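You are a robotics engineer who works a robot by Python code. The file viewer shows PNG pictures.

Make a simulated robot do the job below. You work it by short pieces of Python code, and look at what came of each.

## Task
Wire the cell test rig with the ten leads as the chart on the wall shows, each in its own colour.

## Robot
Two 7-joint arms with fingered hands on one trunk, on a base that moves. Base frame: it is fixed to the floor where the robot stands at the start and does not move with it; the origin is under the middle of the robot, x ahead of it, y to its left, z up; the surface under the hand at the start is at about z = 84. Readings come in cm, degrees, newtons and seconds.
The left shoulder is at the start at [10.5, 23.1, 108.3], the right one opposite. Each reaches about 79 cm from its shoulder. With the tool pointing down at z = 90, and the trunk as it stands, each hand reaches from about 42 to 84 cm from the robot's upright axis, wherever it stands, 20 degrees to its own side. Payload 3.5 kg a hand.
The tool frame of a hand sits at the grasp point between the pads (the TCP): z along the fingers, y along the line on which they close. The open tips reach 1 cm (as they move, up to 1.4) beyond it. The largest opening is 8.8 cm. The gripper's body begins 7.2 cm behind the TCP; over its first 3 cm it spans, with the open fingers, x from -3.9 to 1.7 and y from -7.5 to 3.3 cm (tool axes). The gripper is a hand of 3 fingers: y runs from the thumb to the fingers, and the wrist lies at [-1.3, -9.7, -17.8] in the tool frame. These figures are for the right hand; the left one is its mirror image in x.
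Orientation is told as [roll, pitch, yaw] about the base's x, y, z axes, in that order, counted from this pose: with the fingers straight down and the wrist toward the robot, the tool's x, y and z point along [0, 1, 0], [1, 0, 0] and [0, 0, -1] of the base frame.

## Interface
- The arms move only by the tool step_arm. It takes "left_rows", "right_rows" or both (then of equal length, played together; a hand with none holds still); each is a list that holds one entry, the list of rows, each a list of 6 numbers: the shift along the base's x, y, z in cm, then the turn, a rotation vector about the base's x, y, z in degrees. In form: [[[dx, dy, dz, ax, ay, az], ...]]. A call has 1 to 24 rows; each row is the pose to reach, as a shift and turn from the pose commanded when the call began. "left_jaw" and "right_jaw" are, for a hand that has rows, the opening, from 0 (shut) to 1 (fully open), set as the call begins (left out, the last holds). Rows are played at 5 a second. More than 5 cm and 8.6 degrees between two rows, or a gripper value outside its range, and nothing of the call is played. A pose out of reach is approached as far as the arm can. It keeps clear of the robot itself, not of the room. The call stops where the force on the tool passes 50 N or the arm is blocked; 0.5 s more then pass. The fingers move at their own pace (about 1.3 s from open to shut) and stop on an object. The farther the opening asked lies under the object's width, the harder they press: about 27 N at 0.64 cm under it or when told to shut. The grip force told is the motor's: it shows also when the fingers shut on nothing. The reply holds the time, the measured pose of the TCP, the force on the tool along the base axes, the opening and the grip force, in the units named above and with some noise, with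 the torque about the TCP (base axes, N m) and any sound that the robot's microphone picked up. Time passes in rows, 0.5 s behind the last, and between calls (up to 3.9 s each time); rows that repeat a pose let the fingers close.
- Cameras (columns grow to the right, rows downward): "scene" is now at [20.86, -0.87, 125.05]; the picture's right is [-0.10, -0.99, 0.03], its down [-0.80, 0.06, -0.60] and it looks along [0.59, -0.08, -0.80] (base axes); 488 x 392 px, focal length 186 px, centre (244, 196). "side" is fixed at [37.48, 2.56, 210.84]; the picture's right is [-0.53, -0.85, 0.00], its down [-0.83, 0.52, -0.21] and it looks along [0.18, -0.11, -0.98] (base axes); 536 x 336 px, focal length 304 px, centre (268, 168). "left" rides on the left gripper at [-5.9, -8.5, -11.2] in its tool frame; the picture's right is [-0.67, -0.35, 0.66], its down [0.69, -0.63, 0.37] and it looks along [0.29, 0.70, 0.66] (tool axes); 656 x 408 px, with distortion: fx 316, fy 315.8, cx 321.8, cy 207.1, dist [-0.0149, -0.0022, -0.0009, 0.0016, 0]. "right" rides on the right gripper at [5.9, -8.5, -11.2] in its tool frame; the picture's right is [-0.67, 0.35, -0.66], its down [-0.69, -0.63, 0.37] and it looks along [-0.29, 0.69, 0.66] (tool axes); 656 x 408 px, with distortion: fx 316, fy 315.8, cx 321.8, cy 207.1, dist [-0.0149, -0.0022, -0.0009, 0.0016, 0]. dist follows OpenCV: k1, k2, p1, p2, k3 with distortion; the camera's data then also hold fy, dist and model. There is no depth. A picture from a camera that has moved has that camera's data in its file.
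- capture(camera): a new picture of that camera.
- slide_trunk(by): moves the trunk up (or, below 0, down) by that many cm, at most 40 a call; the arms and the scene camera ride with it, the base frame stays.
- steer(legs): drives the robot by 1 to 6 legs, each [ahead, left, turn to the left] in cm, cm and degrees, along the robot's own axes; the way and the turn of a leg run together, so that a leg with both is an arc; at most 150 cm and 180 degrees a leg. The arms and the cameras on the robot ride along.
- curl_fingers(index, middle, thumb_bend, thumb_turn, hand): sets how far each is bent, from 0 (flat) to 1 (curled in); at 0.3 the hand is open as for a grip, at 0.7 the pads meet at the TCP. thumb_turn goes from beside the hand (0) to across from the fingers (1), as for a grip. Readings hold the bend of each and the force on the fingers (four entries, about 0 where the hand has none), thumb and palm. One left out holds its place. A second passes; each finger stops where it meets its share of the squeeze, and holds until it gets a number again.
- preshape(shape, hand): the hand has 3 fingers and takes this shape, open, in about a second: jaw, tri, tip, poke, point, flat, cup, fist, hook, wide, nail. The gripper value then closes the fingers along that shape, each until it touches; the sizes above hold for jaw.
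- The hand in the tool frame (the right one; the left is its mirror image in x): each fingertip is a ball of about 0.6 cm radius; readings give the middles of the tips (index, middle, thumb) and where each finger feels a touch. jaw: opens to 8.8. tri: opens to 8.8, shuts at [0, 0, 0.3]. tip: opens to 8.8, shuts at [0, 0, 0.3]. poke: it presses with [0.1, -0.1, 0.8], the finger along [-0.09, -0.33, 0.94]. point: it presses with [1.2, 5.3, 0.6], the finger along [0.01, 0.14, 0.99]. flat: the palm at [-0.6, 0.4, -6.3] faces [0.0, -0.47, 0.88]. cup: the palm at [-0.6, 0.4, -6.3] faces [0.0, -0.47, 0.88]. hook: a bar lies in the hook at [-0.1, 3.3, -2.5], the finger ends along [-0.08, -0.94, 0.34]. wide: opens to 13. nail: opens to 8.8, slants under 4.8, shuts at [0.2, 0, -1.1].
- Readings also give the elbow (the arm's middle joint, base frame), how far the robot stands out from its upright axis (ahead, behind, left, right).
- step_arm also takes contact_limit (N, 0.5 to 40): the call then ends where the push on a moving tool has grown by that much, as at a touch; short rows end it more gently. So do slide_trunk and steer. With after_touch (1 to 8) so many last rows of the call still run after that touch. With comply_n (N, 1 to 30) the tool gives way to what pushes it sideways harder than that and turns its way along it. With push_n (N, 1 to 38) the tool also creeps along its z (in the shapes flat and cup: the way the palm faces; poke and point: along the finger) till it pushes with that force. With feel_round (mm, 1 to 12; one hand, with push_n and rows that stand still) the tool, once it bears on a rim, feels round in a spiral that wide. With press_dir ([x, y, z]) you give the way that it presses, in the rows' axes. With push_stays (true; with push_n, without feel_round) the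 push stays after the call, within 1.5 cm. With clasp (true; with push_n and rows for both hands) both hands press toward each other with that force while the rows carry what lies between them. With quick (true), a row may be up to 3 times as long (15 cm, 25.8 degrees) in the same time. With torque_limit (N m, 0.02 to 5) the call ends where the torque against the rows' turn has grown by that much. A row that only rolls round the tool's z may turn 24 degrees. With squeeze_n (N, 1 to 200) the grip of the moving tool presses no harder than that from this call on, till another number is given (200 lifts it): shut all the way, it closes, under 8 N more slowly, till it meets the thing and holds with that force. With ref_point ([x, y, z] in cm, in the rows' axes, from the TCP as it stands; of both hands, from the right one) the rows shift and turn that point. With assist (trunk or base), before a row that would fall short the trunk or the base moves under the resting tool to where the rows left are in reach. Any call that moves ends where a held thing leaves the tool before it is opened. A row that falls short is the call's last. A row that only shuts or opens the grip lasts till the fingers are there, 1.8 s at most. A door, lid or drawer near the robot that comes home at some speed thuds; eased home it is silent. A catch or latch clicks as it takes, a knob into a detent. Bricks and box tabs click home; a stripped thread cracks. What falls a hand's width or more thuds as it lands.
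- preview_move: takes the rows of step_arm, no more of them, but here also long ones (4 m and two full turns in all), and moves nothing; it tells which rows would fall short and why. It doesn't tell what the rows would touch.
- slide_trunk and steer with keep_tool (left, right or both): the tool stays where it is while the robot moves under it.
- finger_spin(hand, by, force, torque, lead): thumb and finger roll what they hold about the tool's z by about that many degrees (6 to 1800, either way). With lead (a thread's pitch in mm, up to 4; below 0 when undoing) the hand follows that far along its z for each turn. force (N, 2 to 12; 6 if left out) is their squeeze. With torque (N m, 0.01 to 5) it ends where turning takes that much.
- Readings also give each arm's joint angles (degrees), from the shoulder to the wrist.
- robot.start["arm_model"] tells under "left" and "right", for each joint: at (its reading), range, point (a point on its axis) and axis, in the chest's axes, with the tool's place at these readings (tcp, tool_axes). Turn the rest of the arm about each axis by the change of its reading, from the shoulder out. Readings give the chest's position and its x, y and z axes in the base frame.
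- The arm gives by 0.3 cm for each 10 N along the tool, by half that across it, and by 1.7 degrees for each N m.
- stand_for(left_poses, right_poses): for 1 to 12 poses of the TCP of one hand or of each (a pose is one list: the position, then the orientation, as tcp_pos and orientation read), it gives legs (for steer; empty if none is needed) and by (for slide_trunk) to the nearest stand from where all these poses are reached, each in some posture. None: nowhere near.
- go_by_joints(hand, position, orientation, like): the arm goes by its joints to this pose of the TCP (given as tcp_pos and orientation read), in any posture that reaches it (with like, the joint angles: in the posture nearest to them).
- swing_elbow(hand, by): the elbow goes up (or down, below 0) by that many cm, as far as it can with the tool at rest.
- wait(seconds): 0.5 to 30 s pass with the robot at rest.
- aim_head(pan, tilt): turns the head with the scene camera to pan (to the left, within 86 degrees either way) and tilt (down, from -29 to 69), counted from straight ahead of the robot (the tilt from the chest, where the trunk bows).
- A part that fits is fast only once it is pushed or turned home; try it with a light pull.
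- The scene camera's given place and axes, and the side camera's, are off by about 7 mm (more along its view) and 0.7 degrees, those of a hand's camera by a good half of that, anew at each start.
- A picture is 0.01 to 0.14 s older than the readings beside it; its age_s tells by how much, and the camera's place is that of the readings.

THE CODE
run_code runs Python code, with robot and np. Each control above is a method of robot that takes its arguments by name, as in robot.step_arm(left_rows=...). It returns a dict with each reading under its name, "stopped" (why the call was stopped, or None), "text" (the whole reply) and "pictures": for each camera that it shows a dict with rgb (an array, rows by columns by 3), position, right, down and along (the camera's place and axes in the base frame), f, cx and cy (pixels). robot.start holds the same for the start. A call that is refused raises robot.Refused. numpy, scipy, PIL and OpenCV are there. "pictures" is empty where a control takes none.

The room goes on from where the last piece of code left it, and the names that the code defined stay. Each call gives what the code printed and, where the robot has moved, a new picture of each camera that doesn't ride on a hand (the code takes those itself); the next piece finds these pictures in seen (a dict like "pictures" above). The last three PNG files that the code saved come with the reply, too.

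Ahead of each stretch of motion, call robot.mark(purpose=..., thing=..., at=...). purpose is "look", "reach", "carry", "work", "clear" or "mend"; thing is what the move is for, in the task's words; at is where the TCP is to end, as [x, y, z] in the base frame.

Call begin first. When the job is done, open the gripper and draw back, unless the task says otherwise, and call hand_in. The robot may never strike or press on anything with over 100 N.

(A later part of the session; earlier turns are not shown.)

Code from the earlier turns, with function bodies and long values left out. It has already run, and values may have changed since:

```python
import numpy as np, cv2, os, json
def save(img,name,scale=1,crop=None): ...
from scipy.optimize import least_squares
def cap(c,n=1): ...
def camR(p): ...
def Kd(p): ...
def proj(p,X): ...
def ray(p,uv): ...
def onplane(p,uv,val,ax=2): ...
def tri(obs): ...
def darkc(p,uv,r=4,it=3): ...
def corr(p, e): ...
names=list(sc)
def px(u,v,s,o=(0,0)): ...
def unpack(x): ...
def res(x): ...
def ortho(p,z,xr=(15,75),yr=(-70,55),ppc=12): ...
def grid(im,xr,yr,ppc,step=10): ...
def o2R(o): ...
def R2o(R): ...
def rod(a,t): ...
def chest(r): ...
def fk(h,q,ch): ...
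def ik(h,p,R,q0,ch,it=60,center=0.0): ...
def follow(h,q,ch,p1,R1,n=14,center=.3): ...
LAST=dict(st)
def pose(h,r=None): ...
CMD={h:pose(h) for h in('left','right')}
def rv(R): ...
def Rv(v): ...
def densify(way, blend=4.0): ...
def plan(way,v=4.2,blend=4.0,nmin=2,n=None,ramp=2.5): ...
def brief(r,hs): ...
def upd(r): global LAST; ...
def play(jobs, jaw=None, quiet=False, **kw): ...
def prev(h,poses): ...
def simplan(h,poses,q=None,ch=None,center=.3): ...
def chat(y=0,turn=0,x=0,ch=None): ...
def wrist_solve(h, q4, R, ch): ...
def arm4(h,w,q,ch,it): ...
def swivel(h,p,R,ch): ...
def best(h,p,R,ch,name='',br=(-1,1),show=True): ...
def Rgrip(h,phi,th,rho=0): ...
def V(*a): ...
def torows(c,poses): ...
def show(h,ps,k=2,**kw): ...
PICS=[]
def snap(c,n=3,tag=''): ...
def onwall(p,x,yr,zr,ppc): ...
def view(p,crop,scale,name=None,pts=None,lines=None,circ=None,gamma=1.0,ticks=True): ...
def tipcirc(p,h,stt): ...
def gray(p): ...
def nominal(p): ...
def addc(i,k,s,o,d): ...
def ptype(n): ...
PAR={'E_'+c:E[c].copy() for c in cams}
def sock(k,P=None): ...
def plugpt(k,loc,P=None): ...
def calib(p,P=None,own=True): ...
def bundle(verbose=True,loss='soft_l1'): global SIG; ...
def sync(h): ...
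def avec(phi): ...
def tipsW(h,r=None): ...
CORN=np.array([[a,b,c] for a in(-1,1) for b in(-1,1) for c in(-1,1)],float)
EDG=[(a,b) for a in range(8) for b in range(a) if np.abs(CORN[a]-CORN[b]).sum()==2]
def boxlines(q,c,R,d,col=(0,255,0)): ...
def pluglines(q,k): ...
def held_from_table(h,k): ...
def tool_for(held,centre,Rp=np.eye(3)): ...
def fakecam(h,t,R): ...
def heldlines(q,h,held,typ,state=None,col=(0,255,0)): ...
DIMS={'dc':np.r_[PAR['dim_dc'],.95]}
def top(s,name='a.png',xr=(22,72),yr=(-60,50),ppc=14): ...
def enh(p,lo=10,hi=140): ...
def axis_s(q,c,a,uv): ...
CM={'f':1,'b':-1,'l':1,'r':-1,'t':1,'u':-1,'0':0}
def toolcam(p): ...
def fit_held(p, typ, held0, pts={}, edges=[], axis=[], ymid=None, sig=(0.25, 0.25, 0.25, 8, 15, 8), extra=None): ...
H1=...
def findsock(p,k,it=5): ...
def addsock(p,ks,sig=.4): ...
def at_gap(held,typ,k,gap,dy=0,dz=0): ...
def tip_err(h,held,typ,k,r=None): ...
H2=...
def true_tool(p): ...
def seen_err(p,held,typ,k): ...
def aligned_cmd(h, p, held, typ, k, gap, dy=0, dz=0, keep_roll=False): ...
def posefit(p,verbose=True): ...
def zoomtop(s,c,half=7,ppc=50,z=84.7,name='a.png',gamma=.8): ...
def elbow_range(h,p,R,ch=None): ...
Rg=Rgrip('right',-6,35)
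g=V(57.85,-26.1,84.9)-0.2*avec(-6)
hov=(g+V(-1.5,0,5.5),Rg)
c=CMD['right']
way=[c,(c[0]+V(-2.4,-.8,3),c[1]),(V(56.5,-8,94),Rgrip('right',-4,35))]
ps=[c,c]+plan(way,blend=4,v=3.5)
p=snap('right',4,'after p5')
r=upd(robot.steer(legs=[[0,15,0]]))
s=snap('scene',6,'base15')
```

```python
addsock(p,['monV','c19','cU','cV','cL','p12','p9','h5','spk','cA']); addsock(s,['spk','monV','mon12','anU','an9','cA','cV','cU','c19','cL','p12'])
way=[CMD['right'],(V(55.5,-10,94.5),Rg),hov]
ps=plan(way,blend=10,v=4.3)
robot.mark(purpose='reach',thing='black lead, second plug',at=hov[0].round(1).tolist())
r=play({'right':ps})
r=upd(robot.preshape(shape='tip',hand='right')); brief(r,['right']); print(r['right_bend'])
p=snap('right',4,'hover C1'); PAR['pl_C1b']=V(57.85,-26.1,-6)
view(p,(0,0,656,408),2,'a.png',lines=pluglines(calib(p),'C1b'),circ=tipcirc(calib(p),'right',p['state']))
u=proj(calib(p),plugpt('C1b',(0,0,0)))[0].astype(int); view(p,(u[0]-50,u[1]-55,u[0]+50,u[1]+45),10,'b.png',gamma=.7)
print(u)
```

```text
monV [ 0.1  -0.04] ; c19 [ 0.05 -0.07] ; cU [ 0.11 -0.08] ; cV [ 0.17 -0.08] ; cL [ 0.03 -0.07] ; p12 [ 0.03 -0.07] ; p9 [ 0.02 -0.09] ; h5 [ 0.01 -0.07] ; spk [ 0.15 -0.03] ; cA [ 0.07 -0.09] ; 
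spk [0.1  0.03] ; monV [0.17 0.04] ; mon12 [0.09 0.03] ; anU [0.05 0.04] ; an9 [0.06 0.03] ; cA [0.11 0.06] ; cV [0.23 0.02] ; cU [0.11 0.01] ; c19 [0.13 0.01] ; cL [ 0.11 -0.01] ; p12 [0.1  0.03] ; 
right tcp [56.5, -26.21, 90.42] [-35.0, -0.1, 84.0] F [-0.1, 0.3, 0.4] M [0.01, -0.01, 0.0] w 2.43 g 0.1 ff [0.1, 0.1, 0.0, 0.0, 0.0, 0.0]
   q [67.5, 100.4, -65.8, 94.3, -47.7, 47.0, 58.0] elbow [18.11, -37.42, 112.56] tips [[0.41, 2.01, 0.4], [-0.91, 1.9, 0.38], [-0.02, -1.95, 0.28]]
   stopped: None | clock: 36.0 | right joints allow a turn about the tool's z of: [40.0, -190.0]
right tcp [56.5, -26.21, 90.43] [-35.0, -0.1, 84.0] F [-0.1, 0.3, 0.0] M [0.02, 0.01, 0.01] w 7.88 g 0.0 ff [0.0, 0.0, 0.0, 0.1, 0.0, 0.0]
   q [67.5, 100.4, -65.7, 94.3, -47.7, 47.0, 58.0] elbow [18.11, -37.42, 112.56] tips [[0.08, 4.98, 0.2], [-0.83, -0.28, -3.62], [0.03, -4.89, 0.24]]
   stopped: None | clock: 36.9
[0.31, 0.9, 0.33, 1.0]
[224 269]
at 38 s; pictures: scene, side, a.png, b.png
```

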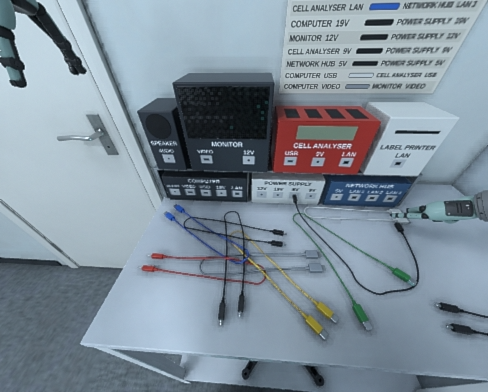

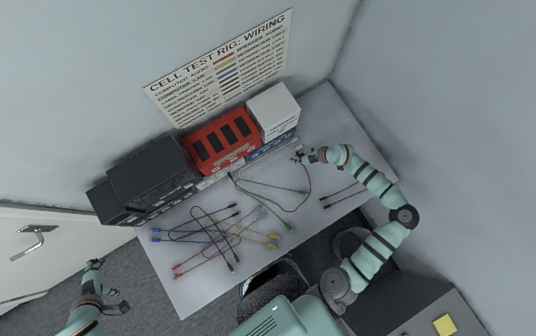

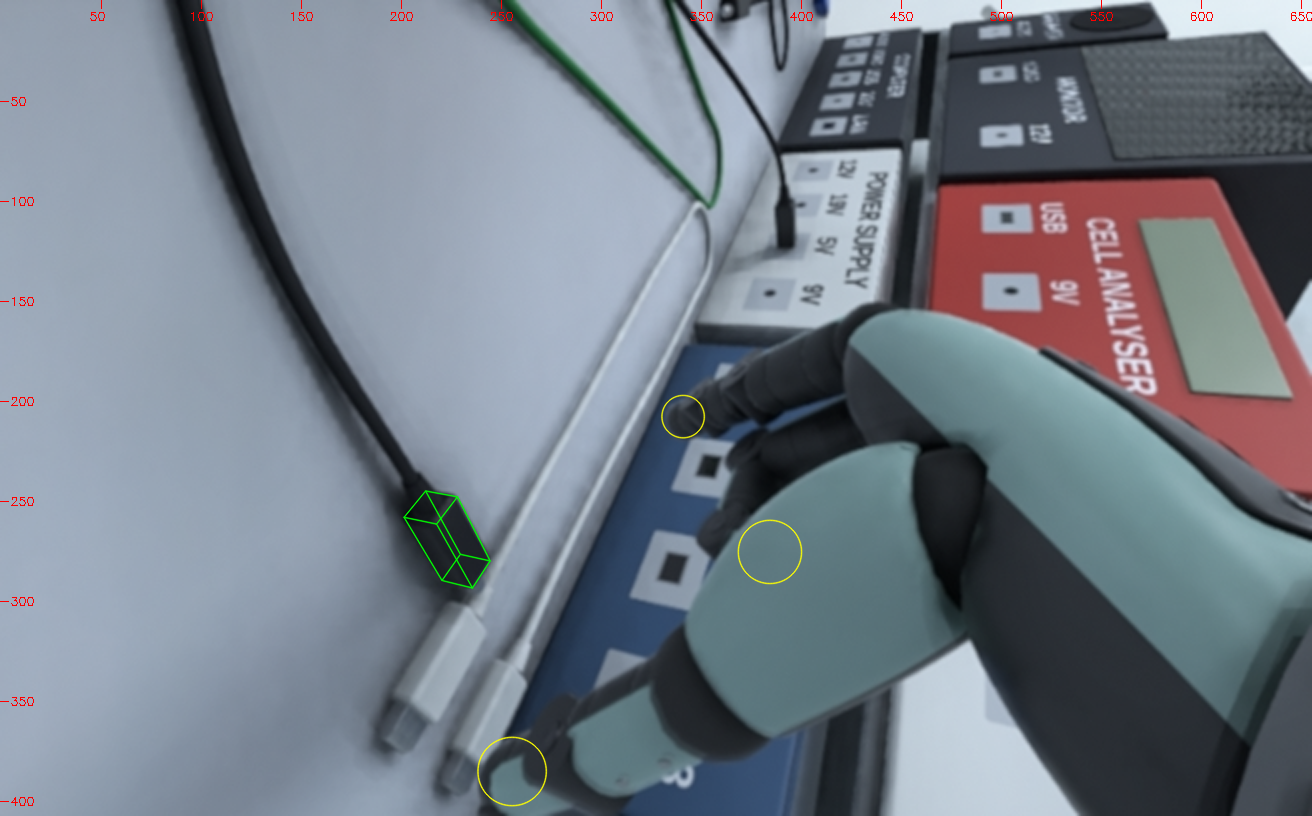

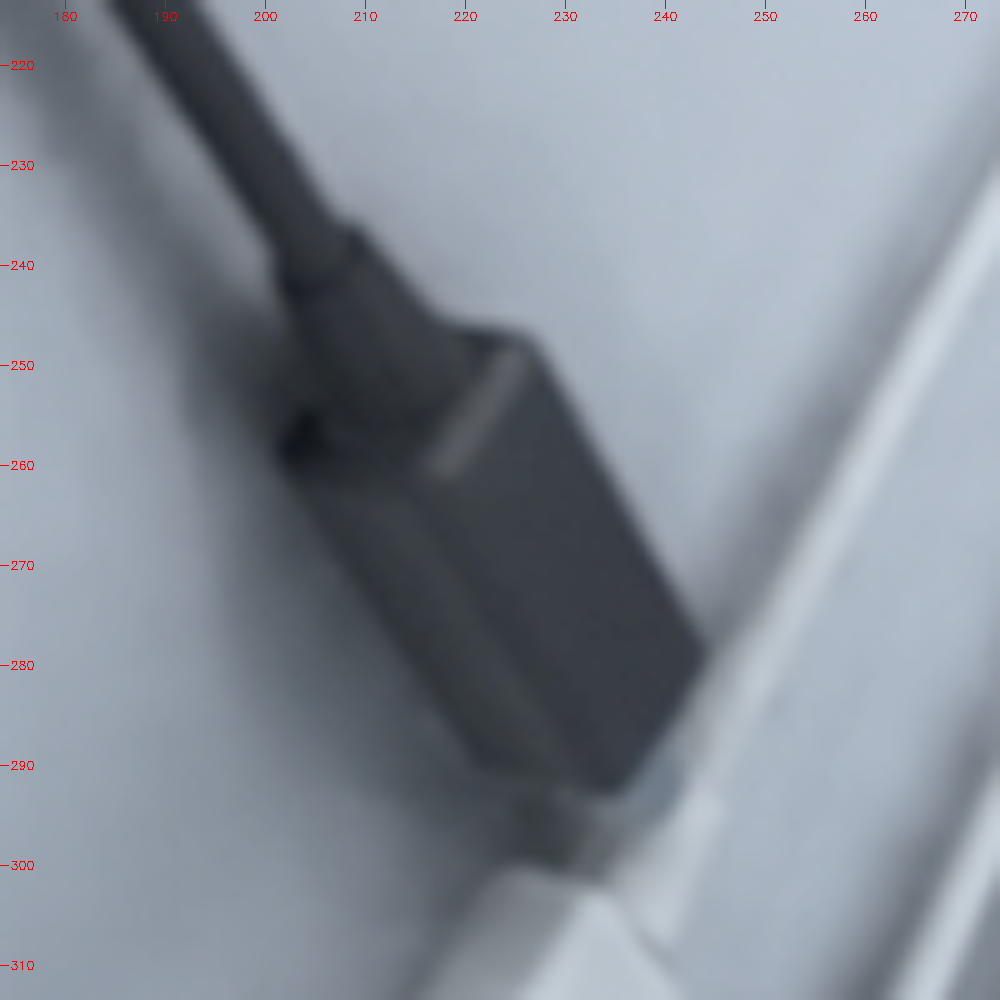

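```python
addsock(p,['p12','p9','h1','h2','anU','an9','mon12','cL'])
i=p['id']; addc(i,'C1b',10,(174,214),{'brt':(428,478),'blt':(528,332),'flt':(712,658),'frt':(610,805),'bru':(274,455),'fru':(478,765)})
bundle(False); print(PAR['pl_C1b'],PAR['E_right'],PAR['rack'],PAR['zt'],PAR['dim_dc'],PAR['d_%d'%i],sock('h5'))
DIMS['dc']=np.r_[PAR['dim_dc'],.85]
def descend(h,k,th=35,along=0.,jaw=.28,pic=None,zs=86.6):
    x,y,phi=PAR['pl_'+k]; R=Rgrip(h,phi,th); g=V(x,y,0)+(along-0.3*np.sin(np.radians(th)))*avec(phi)
    way=[CMD[h],(g+[0,0,zs],R),(g+[0,0,84.7],R)]
    ps=plan(way,blend=1.5,v=0.55,ramp=1)
    r=play({h:ps},jaw={h:jaw},contact_limit=2.5); print('aim',g,'tips',tipsW(h)[[0,2]].round(2).tolist()); return r
robot.mark(purpose='reach',thing='black lead, second plug',at=[57.7,-26.1,85.05])
r=descend('right','C1b')
p1=snap('right',4,'at C1'); im1=view(enh(p1,10,200),(255,215,355,335),7,lines=pluglines(calib(p1),'C1b'))
c=CMD['right']; r=play({'right':[c]},jaw={'right':0}); print(r.get('right_touch'))
p=snap('right',6,'closed C1'); im2=view(enh(p,10,200),(255,215,355,335),7,lines=pluglines(calib(p),'C1b')); save(np.hstack([im1,im2]),'a.png')
view(enh(p,10,160),(260,230,345,330),11,'b.png')
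```

```text
p12 [-0.38  0.14] ; p9 [-0.27  0.11] ; h1 [0.05 0.75] REJ; h2 [-0.18  0.08] REJ; anU [-0.36  0.09] ; an9 [-0.3   0.06] ; mon12 [-0.37  0.12] ; cL [-0.39  0.15] ; 
[ 57.67 -26.11  -4.83] [-0.02 -0.42  0.64 -0.04  0.2  -0.25] [ 66.23  -0.18 100.54  88.1 ] [84.21] [2.74 0.98 1.05] [-0.03 -0.07  0.01  0.05 -0.05 -0.04] [ 66.21 -10.11  88.1 ]
right tcp [57.76, -26.29, 84.87] [-34.7, 0.0, 85.1] F [-0.3, 0.0, -0.1] M [-0.02, -0.01, -0.02] w 2.06 g 10.6 ff [4.0, 0.0, 0.0, 0.0, 4.0, 0.0]
   q [64.4, 93.3, -68.6, 88.2, -44.1, 44.2, 50.6] elbow [20.19, -36.67, 110.1] tips [[0.02, 1.0, 0.1], [-0.79, -0.3, -4.37], [0.01, -0.96, 0.19]]
   stopped: stopped in row 12 (right hand): the force on the tool changed by as much as was asked; the commanded pose now lies on the row's line, as far along as the tool got | clock: 41.2 | right joints allow a turn about the tool's z of: [300.0, -190.0] | stopped in row 12 (right hand): the force on the tool changed by as much as was asked; the commanded pose now lies on the row's line, as far along as the tool got
aim [ 57.49 -26.1    0.  ] tips [[57.89, -25.3, 84.78], [57.78, -27.26, 84.71]]
right tcp [57.73, -26.28, 84.92] [-34.7, 0.0, 85.1] F [0.0, 0.4, 0.5] M [0.02, 0.0, 0.0] w 1.48 g 11.1 ff [8.3, 0.0, 0.0, 0.1, 8.2, 0.0]
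   q [64.4, 93.3, -68.6, 88.2, -44.1, 44.2, 50.6] elbow [20.24, -36.69, 109.96] tips [[0.12, 0.99, 0.19], [-0.72, -0.29, -4.79], [0.01, -0.96, 0.19]]
   stopped: None | clock: 41.9 | right joints allow a turn about the tool's z of: [300.0, -190.0]
[[0.12, 0.64, 0.2], None, [0.03, -0.61, 0.1]]
at 42 s; pictures: scene, side, a.png, b.png
```

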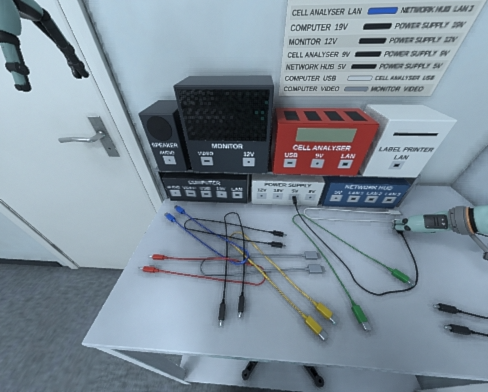

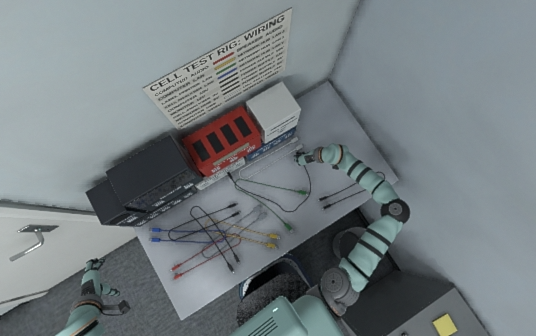

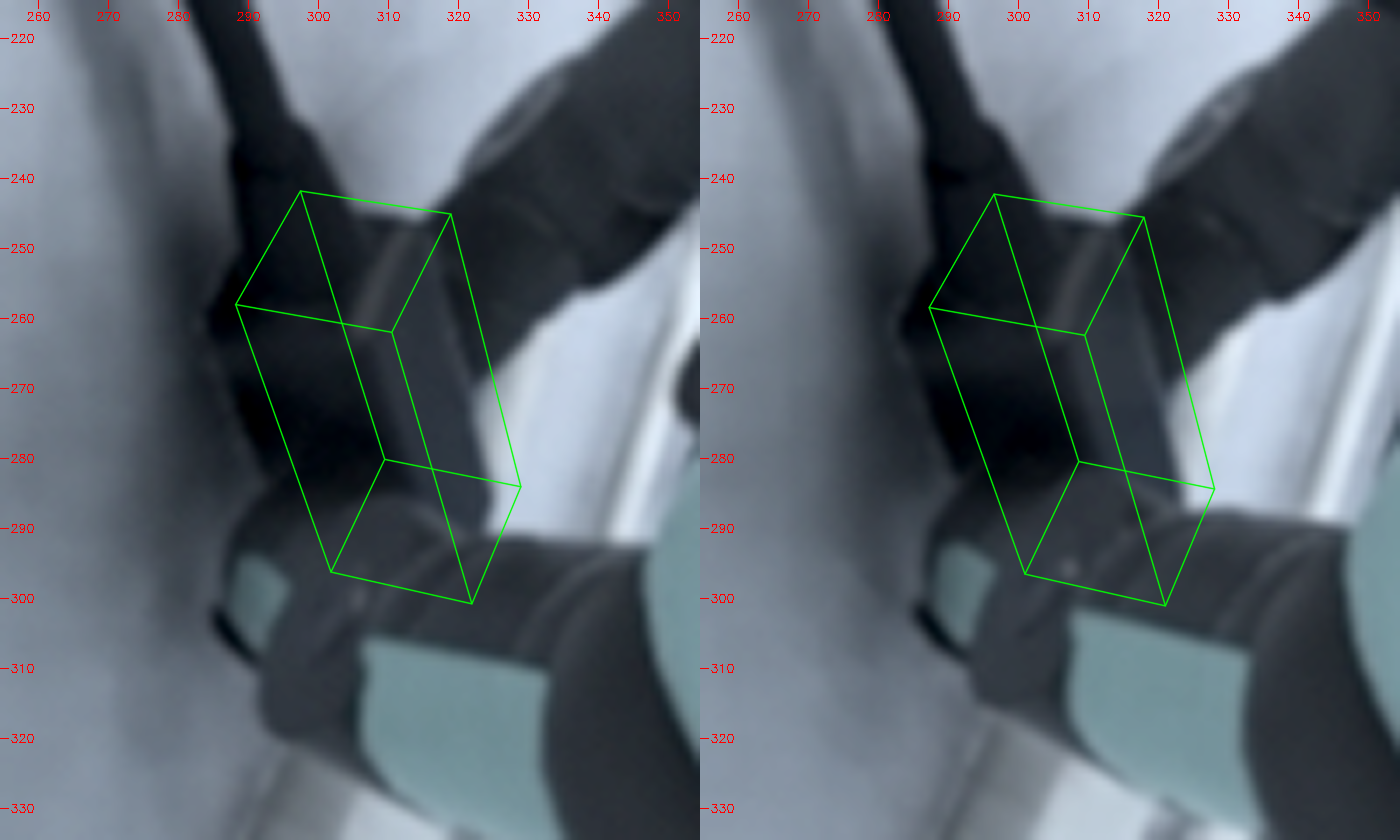

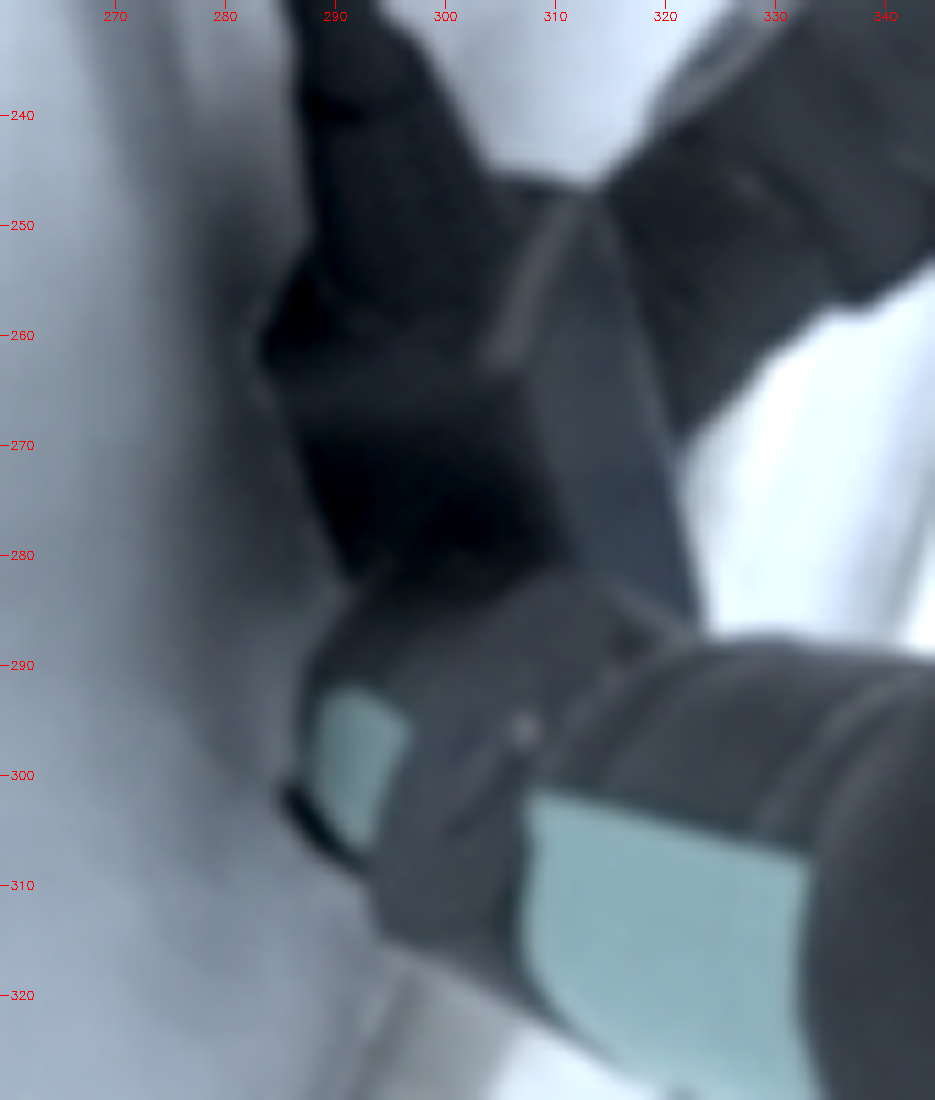

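```python
r=upd(robot.wait(seconds=0.5)); brief(r,['right']); print(r['right_bend'],r.get('right_mean force'))
```

```text
right tcp [57.61, -26.23, 84.93] [-34.7, 0.0, 85.1] F [-0.4, -0.2, 0.4] M [0.01, 0.02, -0.01] w 1.25 g 12.4 ff [9.2, 0.1, 0.0, 0.0, 9.1, 0.0]
   q [64.4, 93.3, -68.6, 88.2, -44.1, 44.2, 50.6] elbow [20.24, -36.69, 109.96] tips [[0.12, 0.99, 0.19], [-0.74, -0.25, -4.79], [-0.01, -0.96, 0.12]]
   stopped: None | clock: 42.4
[0.67, 1.0, 0.66, 1.0] [0.55, 0.13, 1.15]
at 42 s; pictures: scene, side
```

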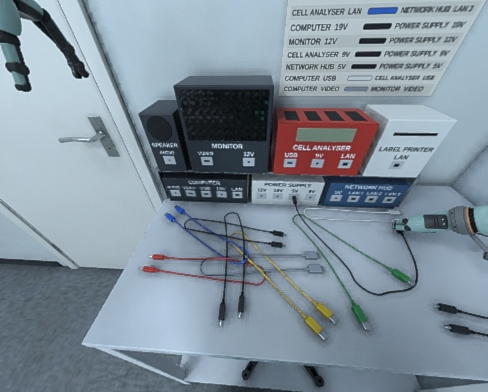

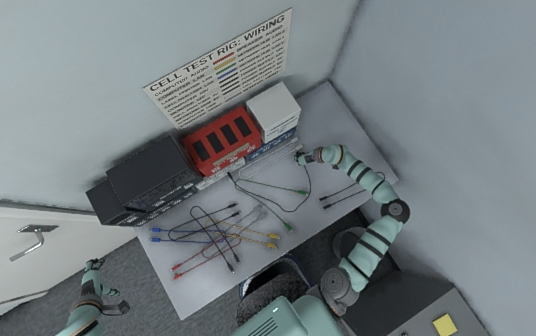

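```python
from scipy.ndimage import map_coordinates, gaussian_filter1d
REL={'dc':(.38,.215,1.08)}
def samp(p,uv):
    im=p['rgb'].astype(np.float32); return np.stack([map_coordinates(im[...,c],[uv[...,1],uv[...,0]],order=1,mode='nearest') for c in range(3)],-1)
def edge_search(p,uv,n,rad,thr):
    ts=np.arange(-rad-1.5,rad+1.51,.25); tg=np.c_[-n[:,1],n[:,0]]
    pr=np.mean([samp(p,uv[:,None]+ts[None,:,None]*n[:,None]+k*tg[:,None]) for k in(-1,0,1)],0)
    g=gaussian_filter1d(pr,2.5,axis=1,order=1)*4; m=np.linalg.norm(g,axis=2)/np.sqrt(3); m[:,:5]=0; m[:,-5:]=0
    j=(m*np.exp(-.5*(ts/(rad*1.1))**2)).argmax(1); a=np.arange(len(uv)); off=np.zeros(len(uv))
    for i in a:
        k=j[i]
        while 5<k<len(ts)-6 and max(m[i,k-1],m[i,k+1])>m[i,k]: k+=1 if m[i,k+1]>m[i,k-1] else -1
        j[i]=k; den=m[i,k-1]-2*m[i,k]+m[i,k+1]; off[i]=ts[k]+(.25*.5*(m[i,k-1]-m[i,k+1])/den if den<0 else 0)
    return off,(m[a,j]>thr)&(j>5)&(j<len(ts)-6),m[a,j]
def inbox(o,X,d):
    # is X (plug frame) hidden by the body seen from o
    D=X-o; t1=(-d/2-o)/D; t2=(d/2-o)/D; tn=np.minimum(t1,t2).max(1); tf=np.maximum(t1,t2).min(1); return (tn<tf)&(tn<.995)
def sil(typ,o):
    # silhouette samples (point, tangent) in the plug frame, seen from o
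    d=DIMS[typ][:3]; r0,r1,Lr=REL[typ]; X=[];Tn=[]
    for a,b in EDG:
        A,B=CORN[a],CORN[b]; fx=np.where(A==B)[0]; vis=[o[k]*A[k]>d[k]/2 for k in fx]
        if vis[0]!=vis[1]:
            L=np.linalg.norm((A-B)*d/2); t=(B-A)/2
            for s_ in np.arange(.2,L-.19,.13): X.append(A*d/2+t*s_); Tn.append(t)
    X=np.array(X); Tn=np.array(Tn)
    # drop body samples hidden by the strain relief
    ss=np.linspace(0,1,8); C=np.c_[-d[0]/2-ss*Lr,0*ss,0*ss]; rr=r0+(r1-r0)*ss; D=(X-o)/np.linalg.norm(X-o,axis=1,keepdims=True)
    dist=np.linalg.norm(np.cross((C-o)[None],D[:,None]),axis=2); keep=~(dist<rr+.06).any(1); X,Tn=X[keep],Tn[keep]
    w=V(0,-o[2],o[1]); w/=np.linalg.norm(w); X2=[];T2=[]
    for sg in(1,-1):
        for s_ in np.linspace(.05,.88,8):
            X2.append(V(-d[0]/2-s_*Lr,0,0)+sg*w*(r0+(r1-r0)*s_)); t=V(-Lr,0,0)+sg*w*(r1-r0); T2.append(t/np.linalg.norm(t))
    X2=np.array(X2);T2=np.array(T2); far=X2+(X2-o)*.4; keep=~inbox(o,far,d+.12)
    return np.r_[X,X2[keep]],np.r_[Tn,T2[keep]]
def auto_held(p,typ,held0,sig=(.25,.25,.2,4,5,4),ymid='tips',pts={},axis=[],thr=4,rads=(5,3,2,2),vcut=None,quiet=False):
    h=p['cam']; q=toolcam(p); d=DIMS[typ][:3]; tp=np.array(p['state'][h+'_fingertips'])
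    if vcut is None: vcut=proj(q,tp[2])[0,1]-17
    if isinstance(ymid,str): ymid=(tp[0]+tp[2])/2
    mk=lambda x:(held0[0]+held0[1]@x[:3],held0[1]@Rv(x[3:])); x=np.zeros(6)
    for rad in rads:
        c,R=mk(x); X,Tn=sil(typ,R.T@(q['position']-c)); uv=proj(q,c+X@R.T); t=proj(q,c+(X+.05*Tn)@R.T)-uv; t/=np.linalg.norm(t,axis=1,keepdims=True); n=np.c_[-t[:,1],t[:,0]]
        off,ok,m=edge_search(p,uv,n,rad,thr); ok&=(uv[:,1]<vcut); tg=uv+off[:,None]*n; w=np.clip(m/12,.4,1)
        def res(x):
            c,R=mk(x); r=list((((proj(q,c+X[ok]@R.T)-tg[ok])*n[ok]).sum(1))*w[ok]/.7)
            for nm,u in pts.items(): r+=list((proj(q,c+R@(V(*[CM[k] for k in nm])*d/2))[0]-u)/.6)
            for s_,u in axis: r+=list((proj(q,c+R[:,0]*s_)[0]-u)/.6)
            return np.array(r)
        def full(x):
            r=res(x); r=np.sign(r)*np.sqrt(np.log1p(r*r)); c,R=mk(x)
            return np.r_[r,x/np.array(sig),[] if ymid is None else [(R[:,1]@(ymid-c))/.06]]
        s=least_squares(full,x); x=s.x
    C=np.linalg.inv(s.jac.T@s.jac); L=d[0]/2+DIMS[typ][3]; G=np.zeros((2,6)); G[0,1]=G[1,2]=1; G[0,5]=np.radians(L); G[1,4]=-np.radians(L)
    if not quiet: print('held change',x,'+-',np.sqrt(np.diag(C)),'tip sd',np.sqrt(np.diag(G@C@G.T)),'n',ok.sum(),'med res',np.median(np.abs(res(x))).round(2))
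    p['edgepts']=tg[ok]; return mk(x)
HANDPOLY=np.array([[278,225],[315,222],[345,192],[415,156],[440,146],[480,152],[530,170],[656,245],[656,408],[530,408],[478,325],[385,358],[350,358],[330,336],[280,322],[270,290]],np.float32)
def inhand(h,uv):
    P=HANDPOLY if h=='right' else HANDPOLY*[-1,1]+[2*321.8,0]
    return np.array([cv2.pointPolygonTest(P.astype(np.float32),(float(u),float(v)),False)>=0 for u,v in uv])
def platefit(p,ks=None,maxd=42,mask=True,quiet=False):
    i=p['id']; q0=calib(p,own=False); d=np.zeros(6); X=[];Tn=[];K=[]; pw,ph=PAR['plate']/2
    for k in (ks or names):
        c=sock(k)
        if (c-q0['position'])@camR(q0)[:,2]<4 or np.linalg.norm(c-q0['position'])>maxd: continue
        for sg in(1,-1):
            for t in np.linspace(-.75,.75,5):
                X+=[c+V(0,t*pw,sg*ph),c+V(0,sg*pw,t*ph)]; Tn+=[V(0,1,0),V(0,0,1)]; K+=[k,k]
    X=np.array(X);Tn=np.array(Tn);K=np.array(K); H,W=p['rgb'].shape[:2]
    for rad in(5,3,2):
        q=corr(q0,d); uv=proj(q,X); t=proj(q,X+.05*Tn)-uv; t/=np.linalg.norm(t,axis=1,keepdims=True); n=np.c_[-t[:,1],t[:,0]]
        off,ok,m=edge_search(p,uv,n,rad,2.5); ok&=(uv[:,0]>6)&(uv[:,0]<W-6)&(uv[:,1]>6)&(uv[:,1]<H-6)
        if mask: ok&=~inhand(p['cam'],uv)
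        tg=uv+off[:,None]*n
        f=lambda d:((proj(corr(q0,d),X[ok])-tg[ok])*n[ok]).sum(1)/.5
        def full(d):
            r=f(d); return np.r_[np.sign(r)*np.sqrt(np.log1p(r*r)),d/V(.13,.13,.13,.15,.15,.15)]
        s=least_squares(full,d); d=s.x
    PAR['d_%d'%i]=d; r=f(d)*.5; p['platepts']=tg[ok]
    if not quiet: print('true-reading',true_tool(p)[0]-pose(p['cam'],p['state'])[0],'rot',d[3:],{str(k):(int((K[ok]==k).sum()),round(float(np.median(np.abs(r[K[ok]==k]))),2)) for k in dict.fromkeys(K[ok])})
def showheld(p,typ,held,k=None,name='a.png',hi=170,scale=7):
    h=p['cam']; x0=255 if h=='right' else 289; q=calib(p,own=False)
    pts=list(p.get('edgepts',[]))+[u for u in p.get('platepts',[])]
    im=view(enh(p,10,hi),(x0,215,x0+100,360),scale,lines=heldlines(q,h,held,typ,p['state']),circ=[(proj(calib(p),sock(k))[0],5)] if k else None)
    for u in pts: cv2.circle(im,(int((u[0]-x0+.5)*scale),int((u[1]-215+.5)*scale)),2,(255,0,255),-1)
    if name: save(im,name)
    return im
p=[q for q in PICS if q['tag']=='closed C1'][-1]
H=auto_held(p,'dc',held_from_table('right','C1b'),sig=(.25,.25,.25,1,1,3)); im1=showheld(p,'dc',H,name=None,scale=6)
pp=[q for q in PICS if q['tag']=='near p5'][-1]; print(true_tool(pp)[0]-pose('right',pp['state'])[0]); keep=PAR['d_%d'%pp['id']].copy(); platefit(pp)
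Ht=auto_held(pp,'dc',H1); print('vs hand fit',H2[1].T@(Ht[0]-H2[0]),rv(H2[1].T@Ht[1])); im2=showheld(pp,'dc',Ht,'p5',name=None,scale=6); save(np.hstack([im1,im2]),'a.png')
HELD=H
```

```text
held change [-0.24 -0.13 -0.1   0.09 -0.1   0.14] +- [0.07 0.05 0.04 0.98 0.91 1.32] tip sd [0.07 0.05] n 32 med res 0.45
[-0.04  0.02 -0.03]
true-reading [-0.08 -0.01 -0.01] rot [-0.   -0.12 -0.06] {'monV': (20, 0.33), 'mon12': (10, 0.09), 'cU': (20, 0.33), 'c19': (20, 0.35), 'cL': (20, 0.42), 'p12': (11, 0.11), 'p5': (7, 0.19), 'p9': (5, 0.35)}
held change [-0.16 -0.   -0.07 -1.32  1.6  -3.13] +- [0.07 0.07 0.04 2.99 1.53 3.35] tip sd [0.18 0.09] n 20 med res 0.45
vs hand fit [-0.06 -0.02  0.04] [-0.78 -2.09 -2.99]
at 42 s; pictures: a.png
```

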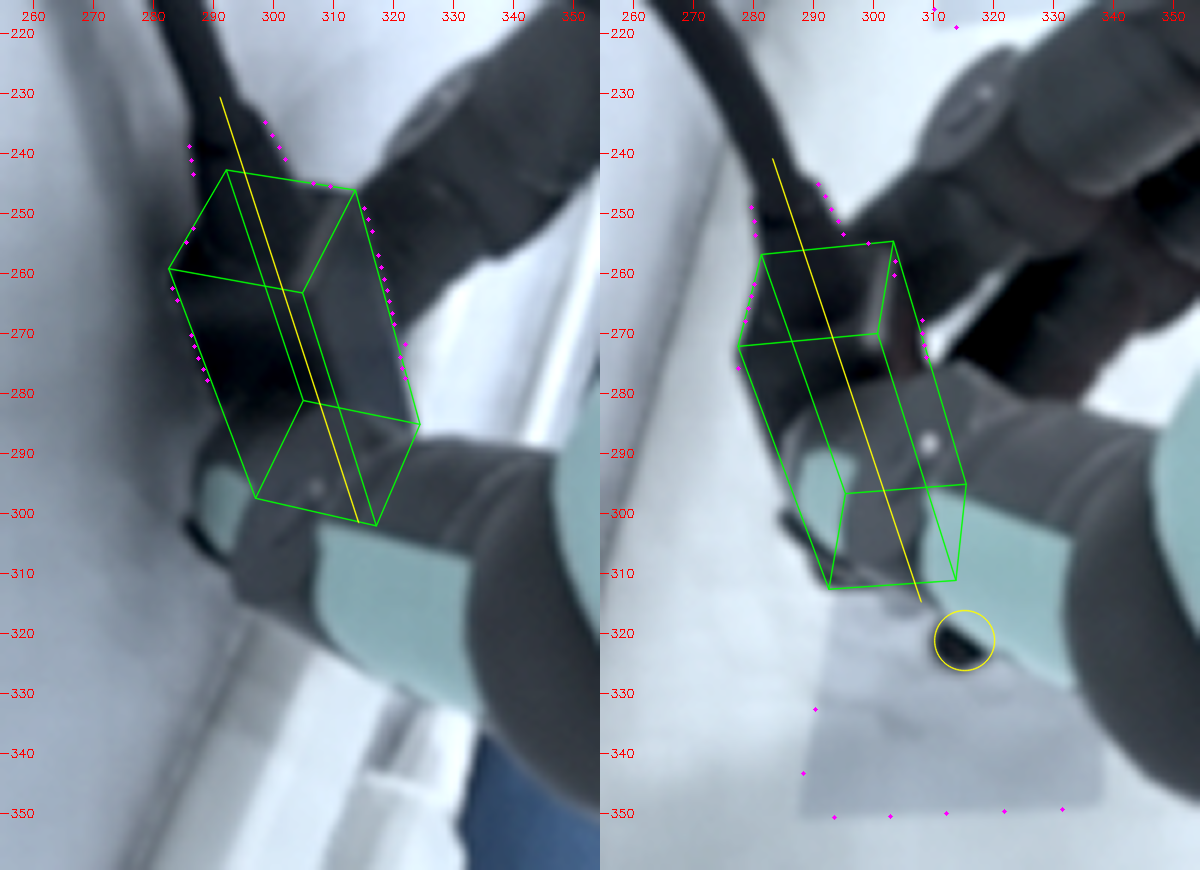

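```python
pre=at_gap(HELD,'dc','h5',1.2); c=CMD['right']
way=[c,(c[0]+V(-1,0,9),c[1]),(V(57.5,-14,96),pre[1]),(pre[0]+V(-1.5,0,1.5),pre[1]),pre]
ps=plan(way,blend=6,v=3.3); ps+=[ps[-1]]
robot.mark(purpose='carry',thing='black lead to network hub 5V',at=pre[0].round(1).tolist())
r=play({'right':ps})
def check(h,typ,k,held,**kw):
    p=snap(h,6,'pre '+k); platefit(p); H=auto_held(p,typ,held,**kw); print('tip error, turn',seen_err(p,H,typ,k),'reading-cmd',pose(h)[0]-CMD[h][0]); showheld(p,typ,H,k,scale=6); return p,H
p,H=check('right','dc','h5',HELD)
```

```text
right tcp [62.89, -10.12, 88.54] [-35.1, 0.0, 89.7] F [-0.3, 0.4, 0.1] M [0.0, 0.05, -0.03] w 1.09 g 12.2 ff [9.2, 0.0, 0.0, 0.1, 9.2, 0.0]
   q [80.6, 77.6, -71.5, 93.1, -72.3, 40.5, 86.6] elbow [28.33, -32.99, 109.22] tips [[0.08, 0.9, 0.25], [-0.67, -0.04, -4.92], [-0.07, -1.04, 0.23]]
   stopped: None | clock: 46.1 | right joints allow a turn about the tool's z of: [20.0, -220.0]
true-reading [-0.01  0.09  0.05] rot [ 0.   -0.1   0.07] {'mon12': (20, 0.36), 'anU': (20, 0.29), 'p12': (20, 0.13), 'p19': (15, 0.06), 'p5': (7, 0.2), 'h5': (7, 0.9), 'h1': (6, 0.28), 'h3': (1, 1.33)}
held change [ 0.05 -0.1   0.01 -1.1  -4.41  0.7 ] +- [0.1  0.05 0.04 3.34 2.57 2.87] tip sd [0.12 0.11] n 32 med res 0.59
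tip error, turn (array([-1.26, -0.01,  0.39]), array([-1.06, -4.79,  0.57])) reading-cmd [-0.09 -0.02  0.15]
at 46 s; pictures: scene, side, a.png
```

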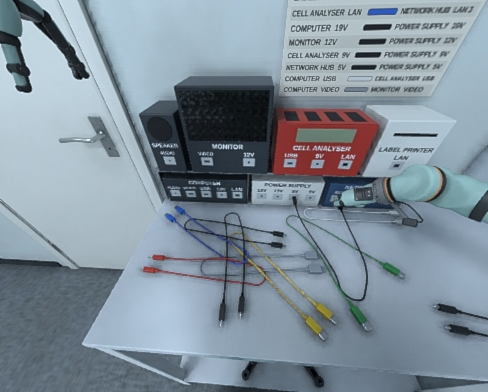

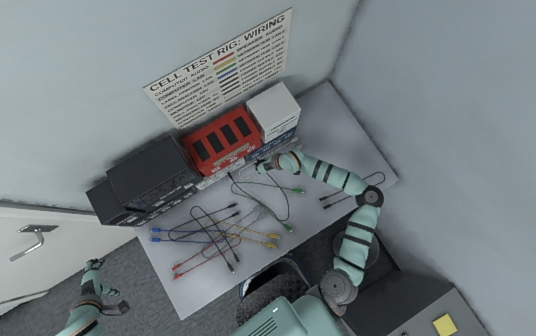

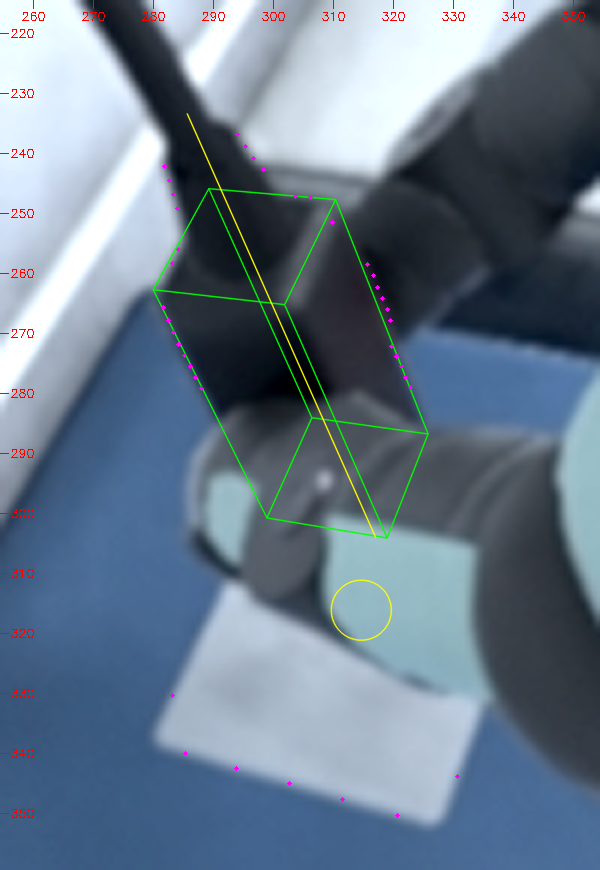

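```python
H=auto_held(p,'dc',H,sig=(.25,.25,.2,4,6,3)); print(seen_err(p,H,'dc','h5'))
def feed(h,p,H,typ,k,lim=5,over=.7,keep_roll=False,dy=0,dz=0,gap=.4,step=.22):
    a=aligned_cmd(h,p,H,typ,k,gap,dy,dz,keep_roll)
    ps=plan([CMD[h],a],nmin=2,v=1.2,ramp=1)+[(a[0]+V(x,0,0),a[1]) for x in np.arange(step,gap+over+.01,step)]
    return play({h:ps},contact_limit=lim)
robot.mark(purpose='work',thing='black lead into network hub 5V',at=[65,-10.1,88.3])
r=feed('right',p,H,'dc','h5'); print(r.get('right_touch'))
p,H=check('right','dc','h5',H)
```

```text
held change [ 0.03  0.   -0.   -0.88 -0.99 -0.83] +- [0.08 0.05 0.04 3.35 2.19 2.52] tip sd [0.11 0.09] n 32 med res 0.67
(array([-1.24, -0.04,  0.43]), array([-1.9 , -5.79, -0.29]))
right tcp [64.42, -10.05, 88.32] [-29.3, -2.0, 90.2] F [-0.2, -0.9, 0.1] M [0.04, 0.01, 0.01] w 1.09 g 23.0 ff [19.7, 0.0, 0.0, 0.0, 20.1, 0.0]
   q [81.7, 73.0, -70.6, 83.5, -68.3, 50.0, 79.9] elbow [30.06, -31.39, 108.2] tips [[0.06, 0.9, 0.24], [-0.67, -0.04, -4.92], [0.12, -0.86, 0.15]]
   stopped: stopped in row 9 (right hand): the force on the tool changed by as much as was asked; the commanded pose now lies on the row's line, as far along as the tool got | clock: 48.4 | right joints allow a turn about the tool's z of: [30.0, -230.0] | stopped in row 9 (right hand): the force on the tool changed by as much as was asked; the commanded pose now lies on the row's line, as far along as the tool got
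[[0.08, 0.69, 0.16], None, [0.18, -0.55, 0.19]]
true-reading [-0.11  0.03  0.03] rot [-0.01  0.08  0.05] {'mon12': (20, 0.34), 'anU': (20, 0.39), 'an9': (13, 0.22), 'cL': (20, 0.31), 'p12': (20, 0.12), 'p19': (14, 0.1), 'p5': (17, 0.14), 'p9': (2, 0.14), 'h5': (5, 1.11), 'h1': (8, 0.34)}
held change [-0.14  0.1  -0.05 -0.24 -1.23 -1.61] +- [0.09 0.05 0.05 3.47 2.52 2.99] tip sd [0.12 0.11] n 25 med res 0.45
tip error, turn (array([ 0.04,  0.04, -0.01]), array([ 0.01, -1.36, -1.31])) reading-cmd [0. 0. 0.]
at 48 s; pictures: scene, side, a.png
```

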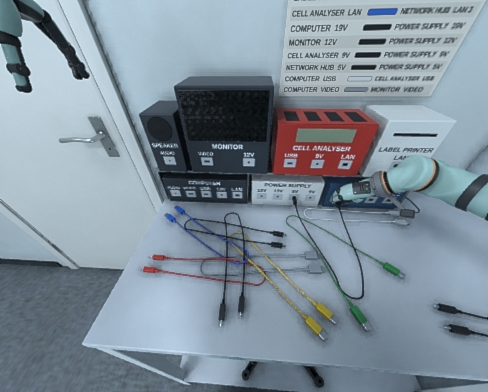

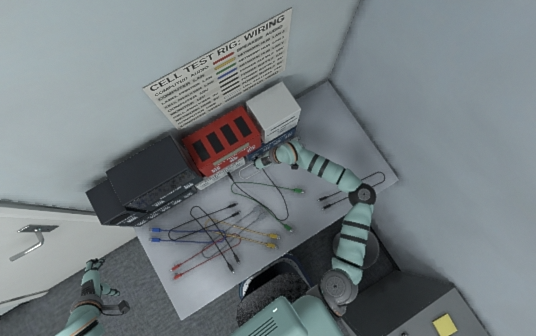

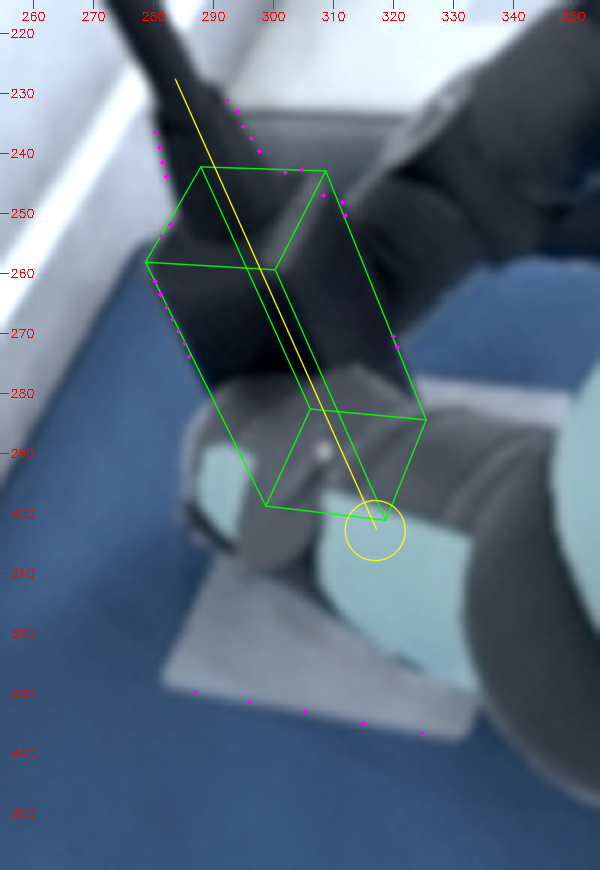

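```python
c=CMD['right']
r=play({'right':[c]*3},push_n=20,press_dir=[1,0,0],feel_round=3); print(r.get('right_mean force'))
p,H=check('right','dc','h5',H)
```

```text
right tcp [65.3, -10.05, 88.72] [-22.8, -1.0, 94.5] F [-9.5, -0.6, -0.7] M [0.0, -0.02, -0.01] w 1.09 g 26.9 ff [24.4, 0.1, 0.0, 0.0, 26.1, 0.1]
   q [86.4, 66.8, -72.6, 71.0, -68.1, 65.4, 70.1] elbow [32.8, -28.86, 108.21] tips [[0.06, 0.9, 0.24], [-0.67, -0.04, -4.92], [0.6, -0.83, 0.07]]
   stopped: stopped in row 3 (right hand): it sank and bears again, or is held from two sides; the commanded pose is now the measured one | clock: 55.9 | right joints allow a turn about the tool's z of: [40.0, -240.0] | the right tool went since the first touch: [0.86, 0.03, 0.3] | stopped in row 3 (right hand): it sank and bears again, or is held from two sides; the commanded pose is now the measured one
[-10.5, -0.63, 0.31]
true-reading [-0.09  0.1   0.01] rot [0.03 0.03 0.05] {'mon12': (20, 0.33), 'anU': (20, 0.43), 'an9': (20, 0.44), 'p12': (15, 0.14), 'p19': (16, 0.07), 'p5': (18, 0.11), 'p9': (1, 0.27), 'h5': (2, 0.59), 'h1': (8, 0.05)}
held change [ 0.    0.03 -0.04  0.2   0.59  0.51] +- [0.25 0.05 0.09 3.97 4.35 3.41] tip sd [0.15 0.24] n 6 med res 0.3
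tip error, turn (array([0.88, 0.29, 0.08]), array([-1.09,  5.71,  3.7 ])) reading-cmd [0. 0. 0.]
at 56 s; pictures: scene, side, a.png
```

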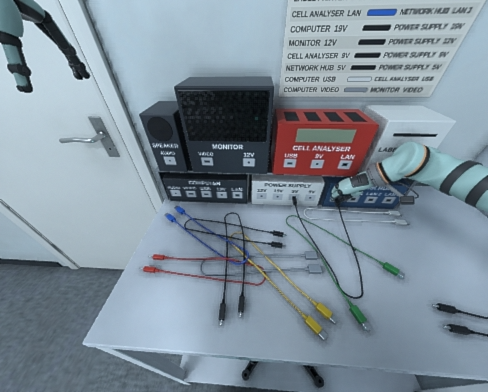

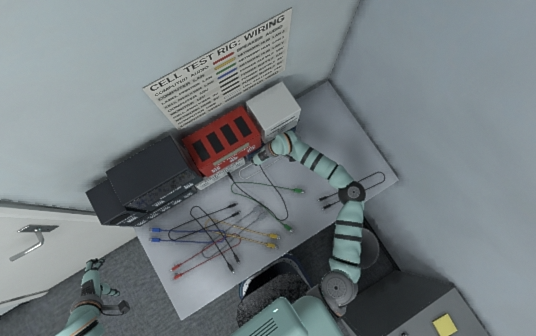

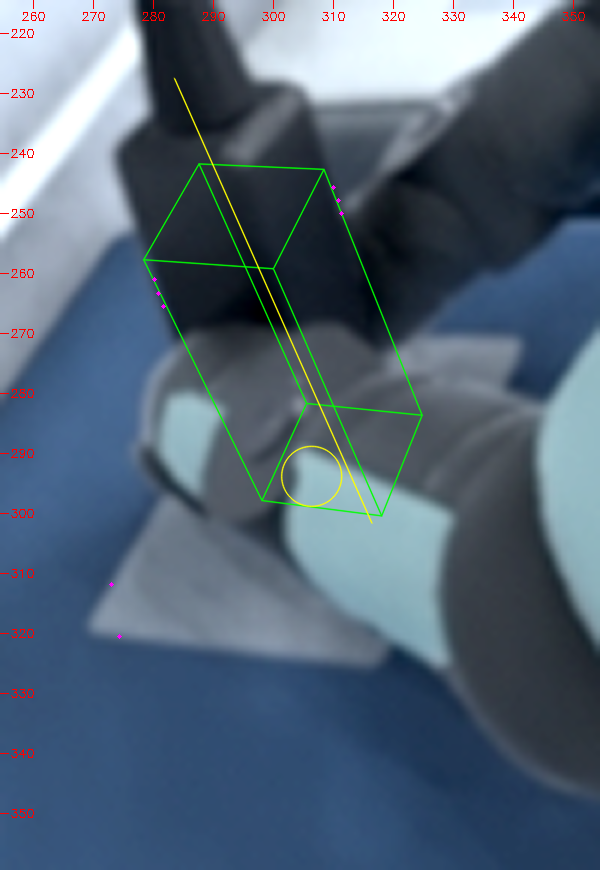

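```python
tp=np.array(LAST['right_fingertips'])
H5=fit_held(p,'dc',H,pts={'bru':(273.2,240),'brt':(297,243),'blt':(305,229)},edges=[('0lt',(311,250)),('0ru',(281,265))],ymid=(tp[0]+tp[2])/2,sig=(1,.4,.4,8,12,10))
H5=auto_held(p,'dc',H5,sig=(.3,.3,.3,6,8,6)); print(seen_err(p,H5,'dc','h5'),'tips in plug',(tp[[0,2]]-H5[0])@H5[1])
im1=view(enh(p),(250,190,350,335),6,lines=heldlines(calib(p,own=False),'right',H5,'dc'),circ=[(proj(calib(p),sock('h5'))[0],5)])
s=snap('scene',6); qs=calib(s); u=proj(qs,sock('h5'))[0].astype(int); t,R=true_tool(p)
im2=view(s,(u[0]-22,u[1]-28,u[0]+22,u[1]+30),15,lines=boxlines(qs,t+R@H5[0],R@H5[1],DIMS['dc'][:3]),pts=proj(qs,sock('h5')),gamma=.7); save(np.hstack([im1,im2]),'a.png')
```

```text
change (a,l,u,roll,pitch down,yaw) [-0.78  0.06 -0.1   0.03  5.21 -4.48] +- [0.11 0.06 0.06 1.95 1.94 2.55] tip sd [0.1  0.09] res [ 0.6  0.5 -0.8  0.1  0.8 -0.8  0.8 -0.5  0.3 -0.8  0.2 -0.3  0.   0.4 -0.4]
held change [-0.03 -0.02  0.05  1.84 -1.81  0.89] +- [0.09 0.06 0.05 3.79 2.34 3.13] tip sd [0.11 0.09] n 33 med res 0.26
(array([ 0.05,  0.14, -0.02]), array([ 0.45,  9.06, -0.09])) tips in plug [[ 1.08  0.92  0.24]
 [ 0.67 -0.85  0.1 ]]
at 56 s; pictures: a.png
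```

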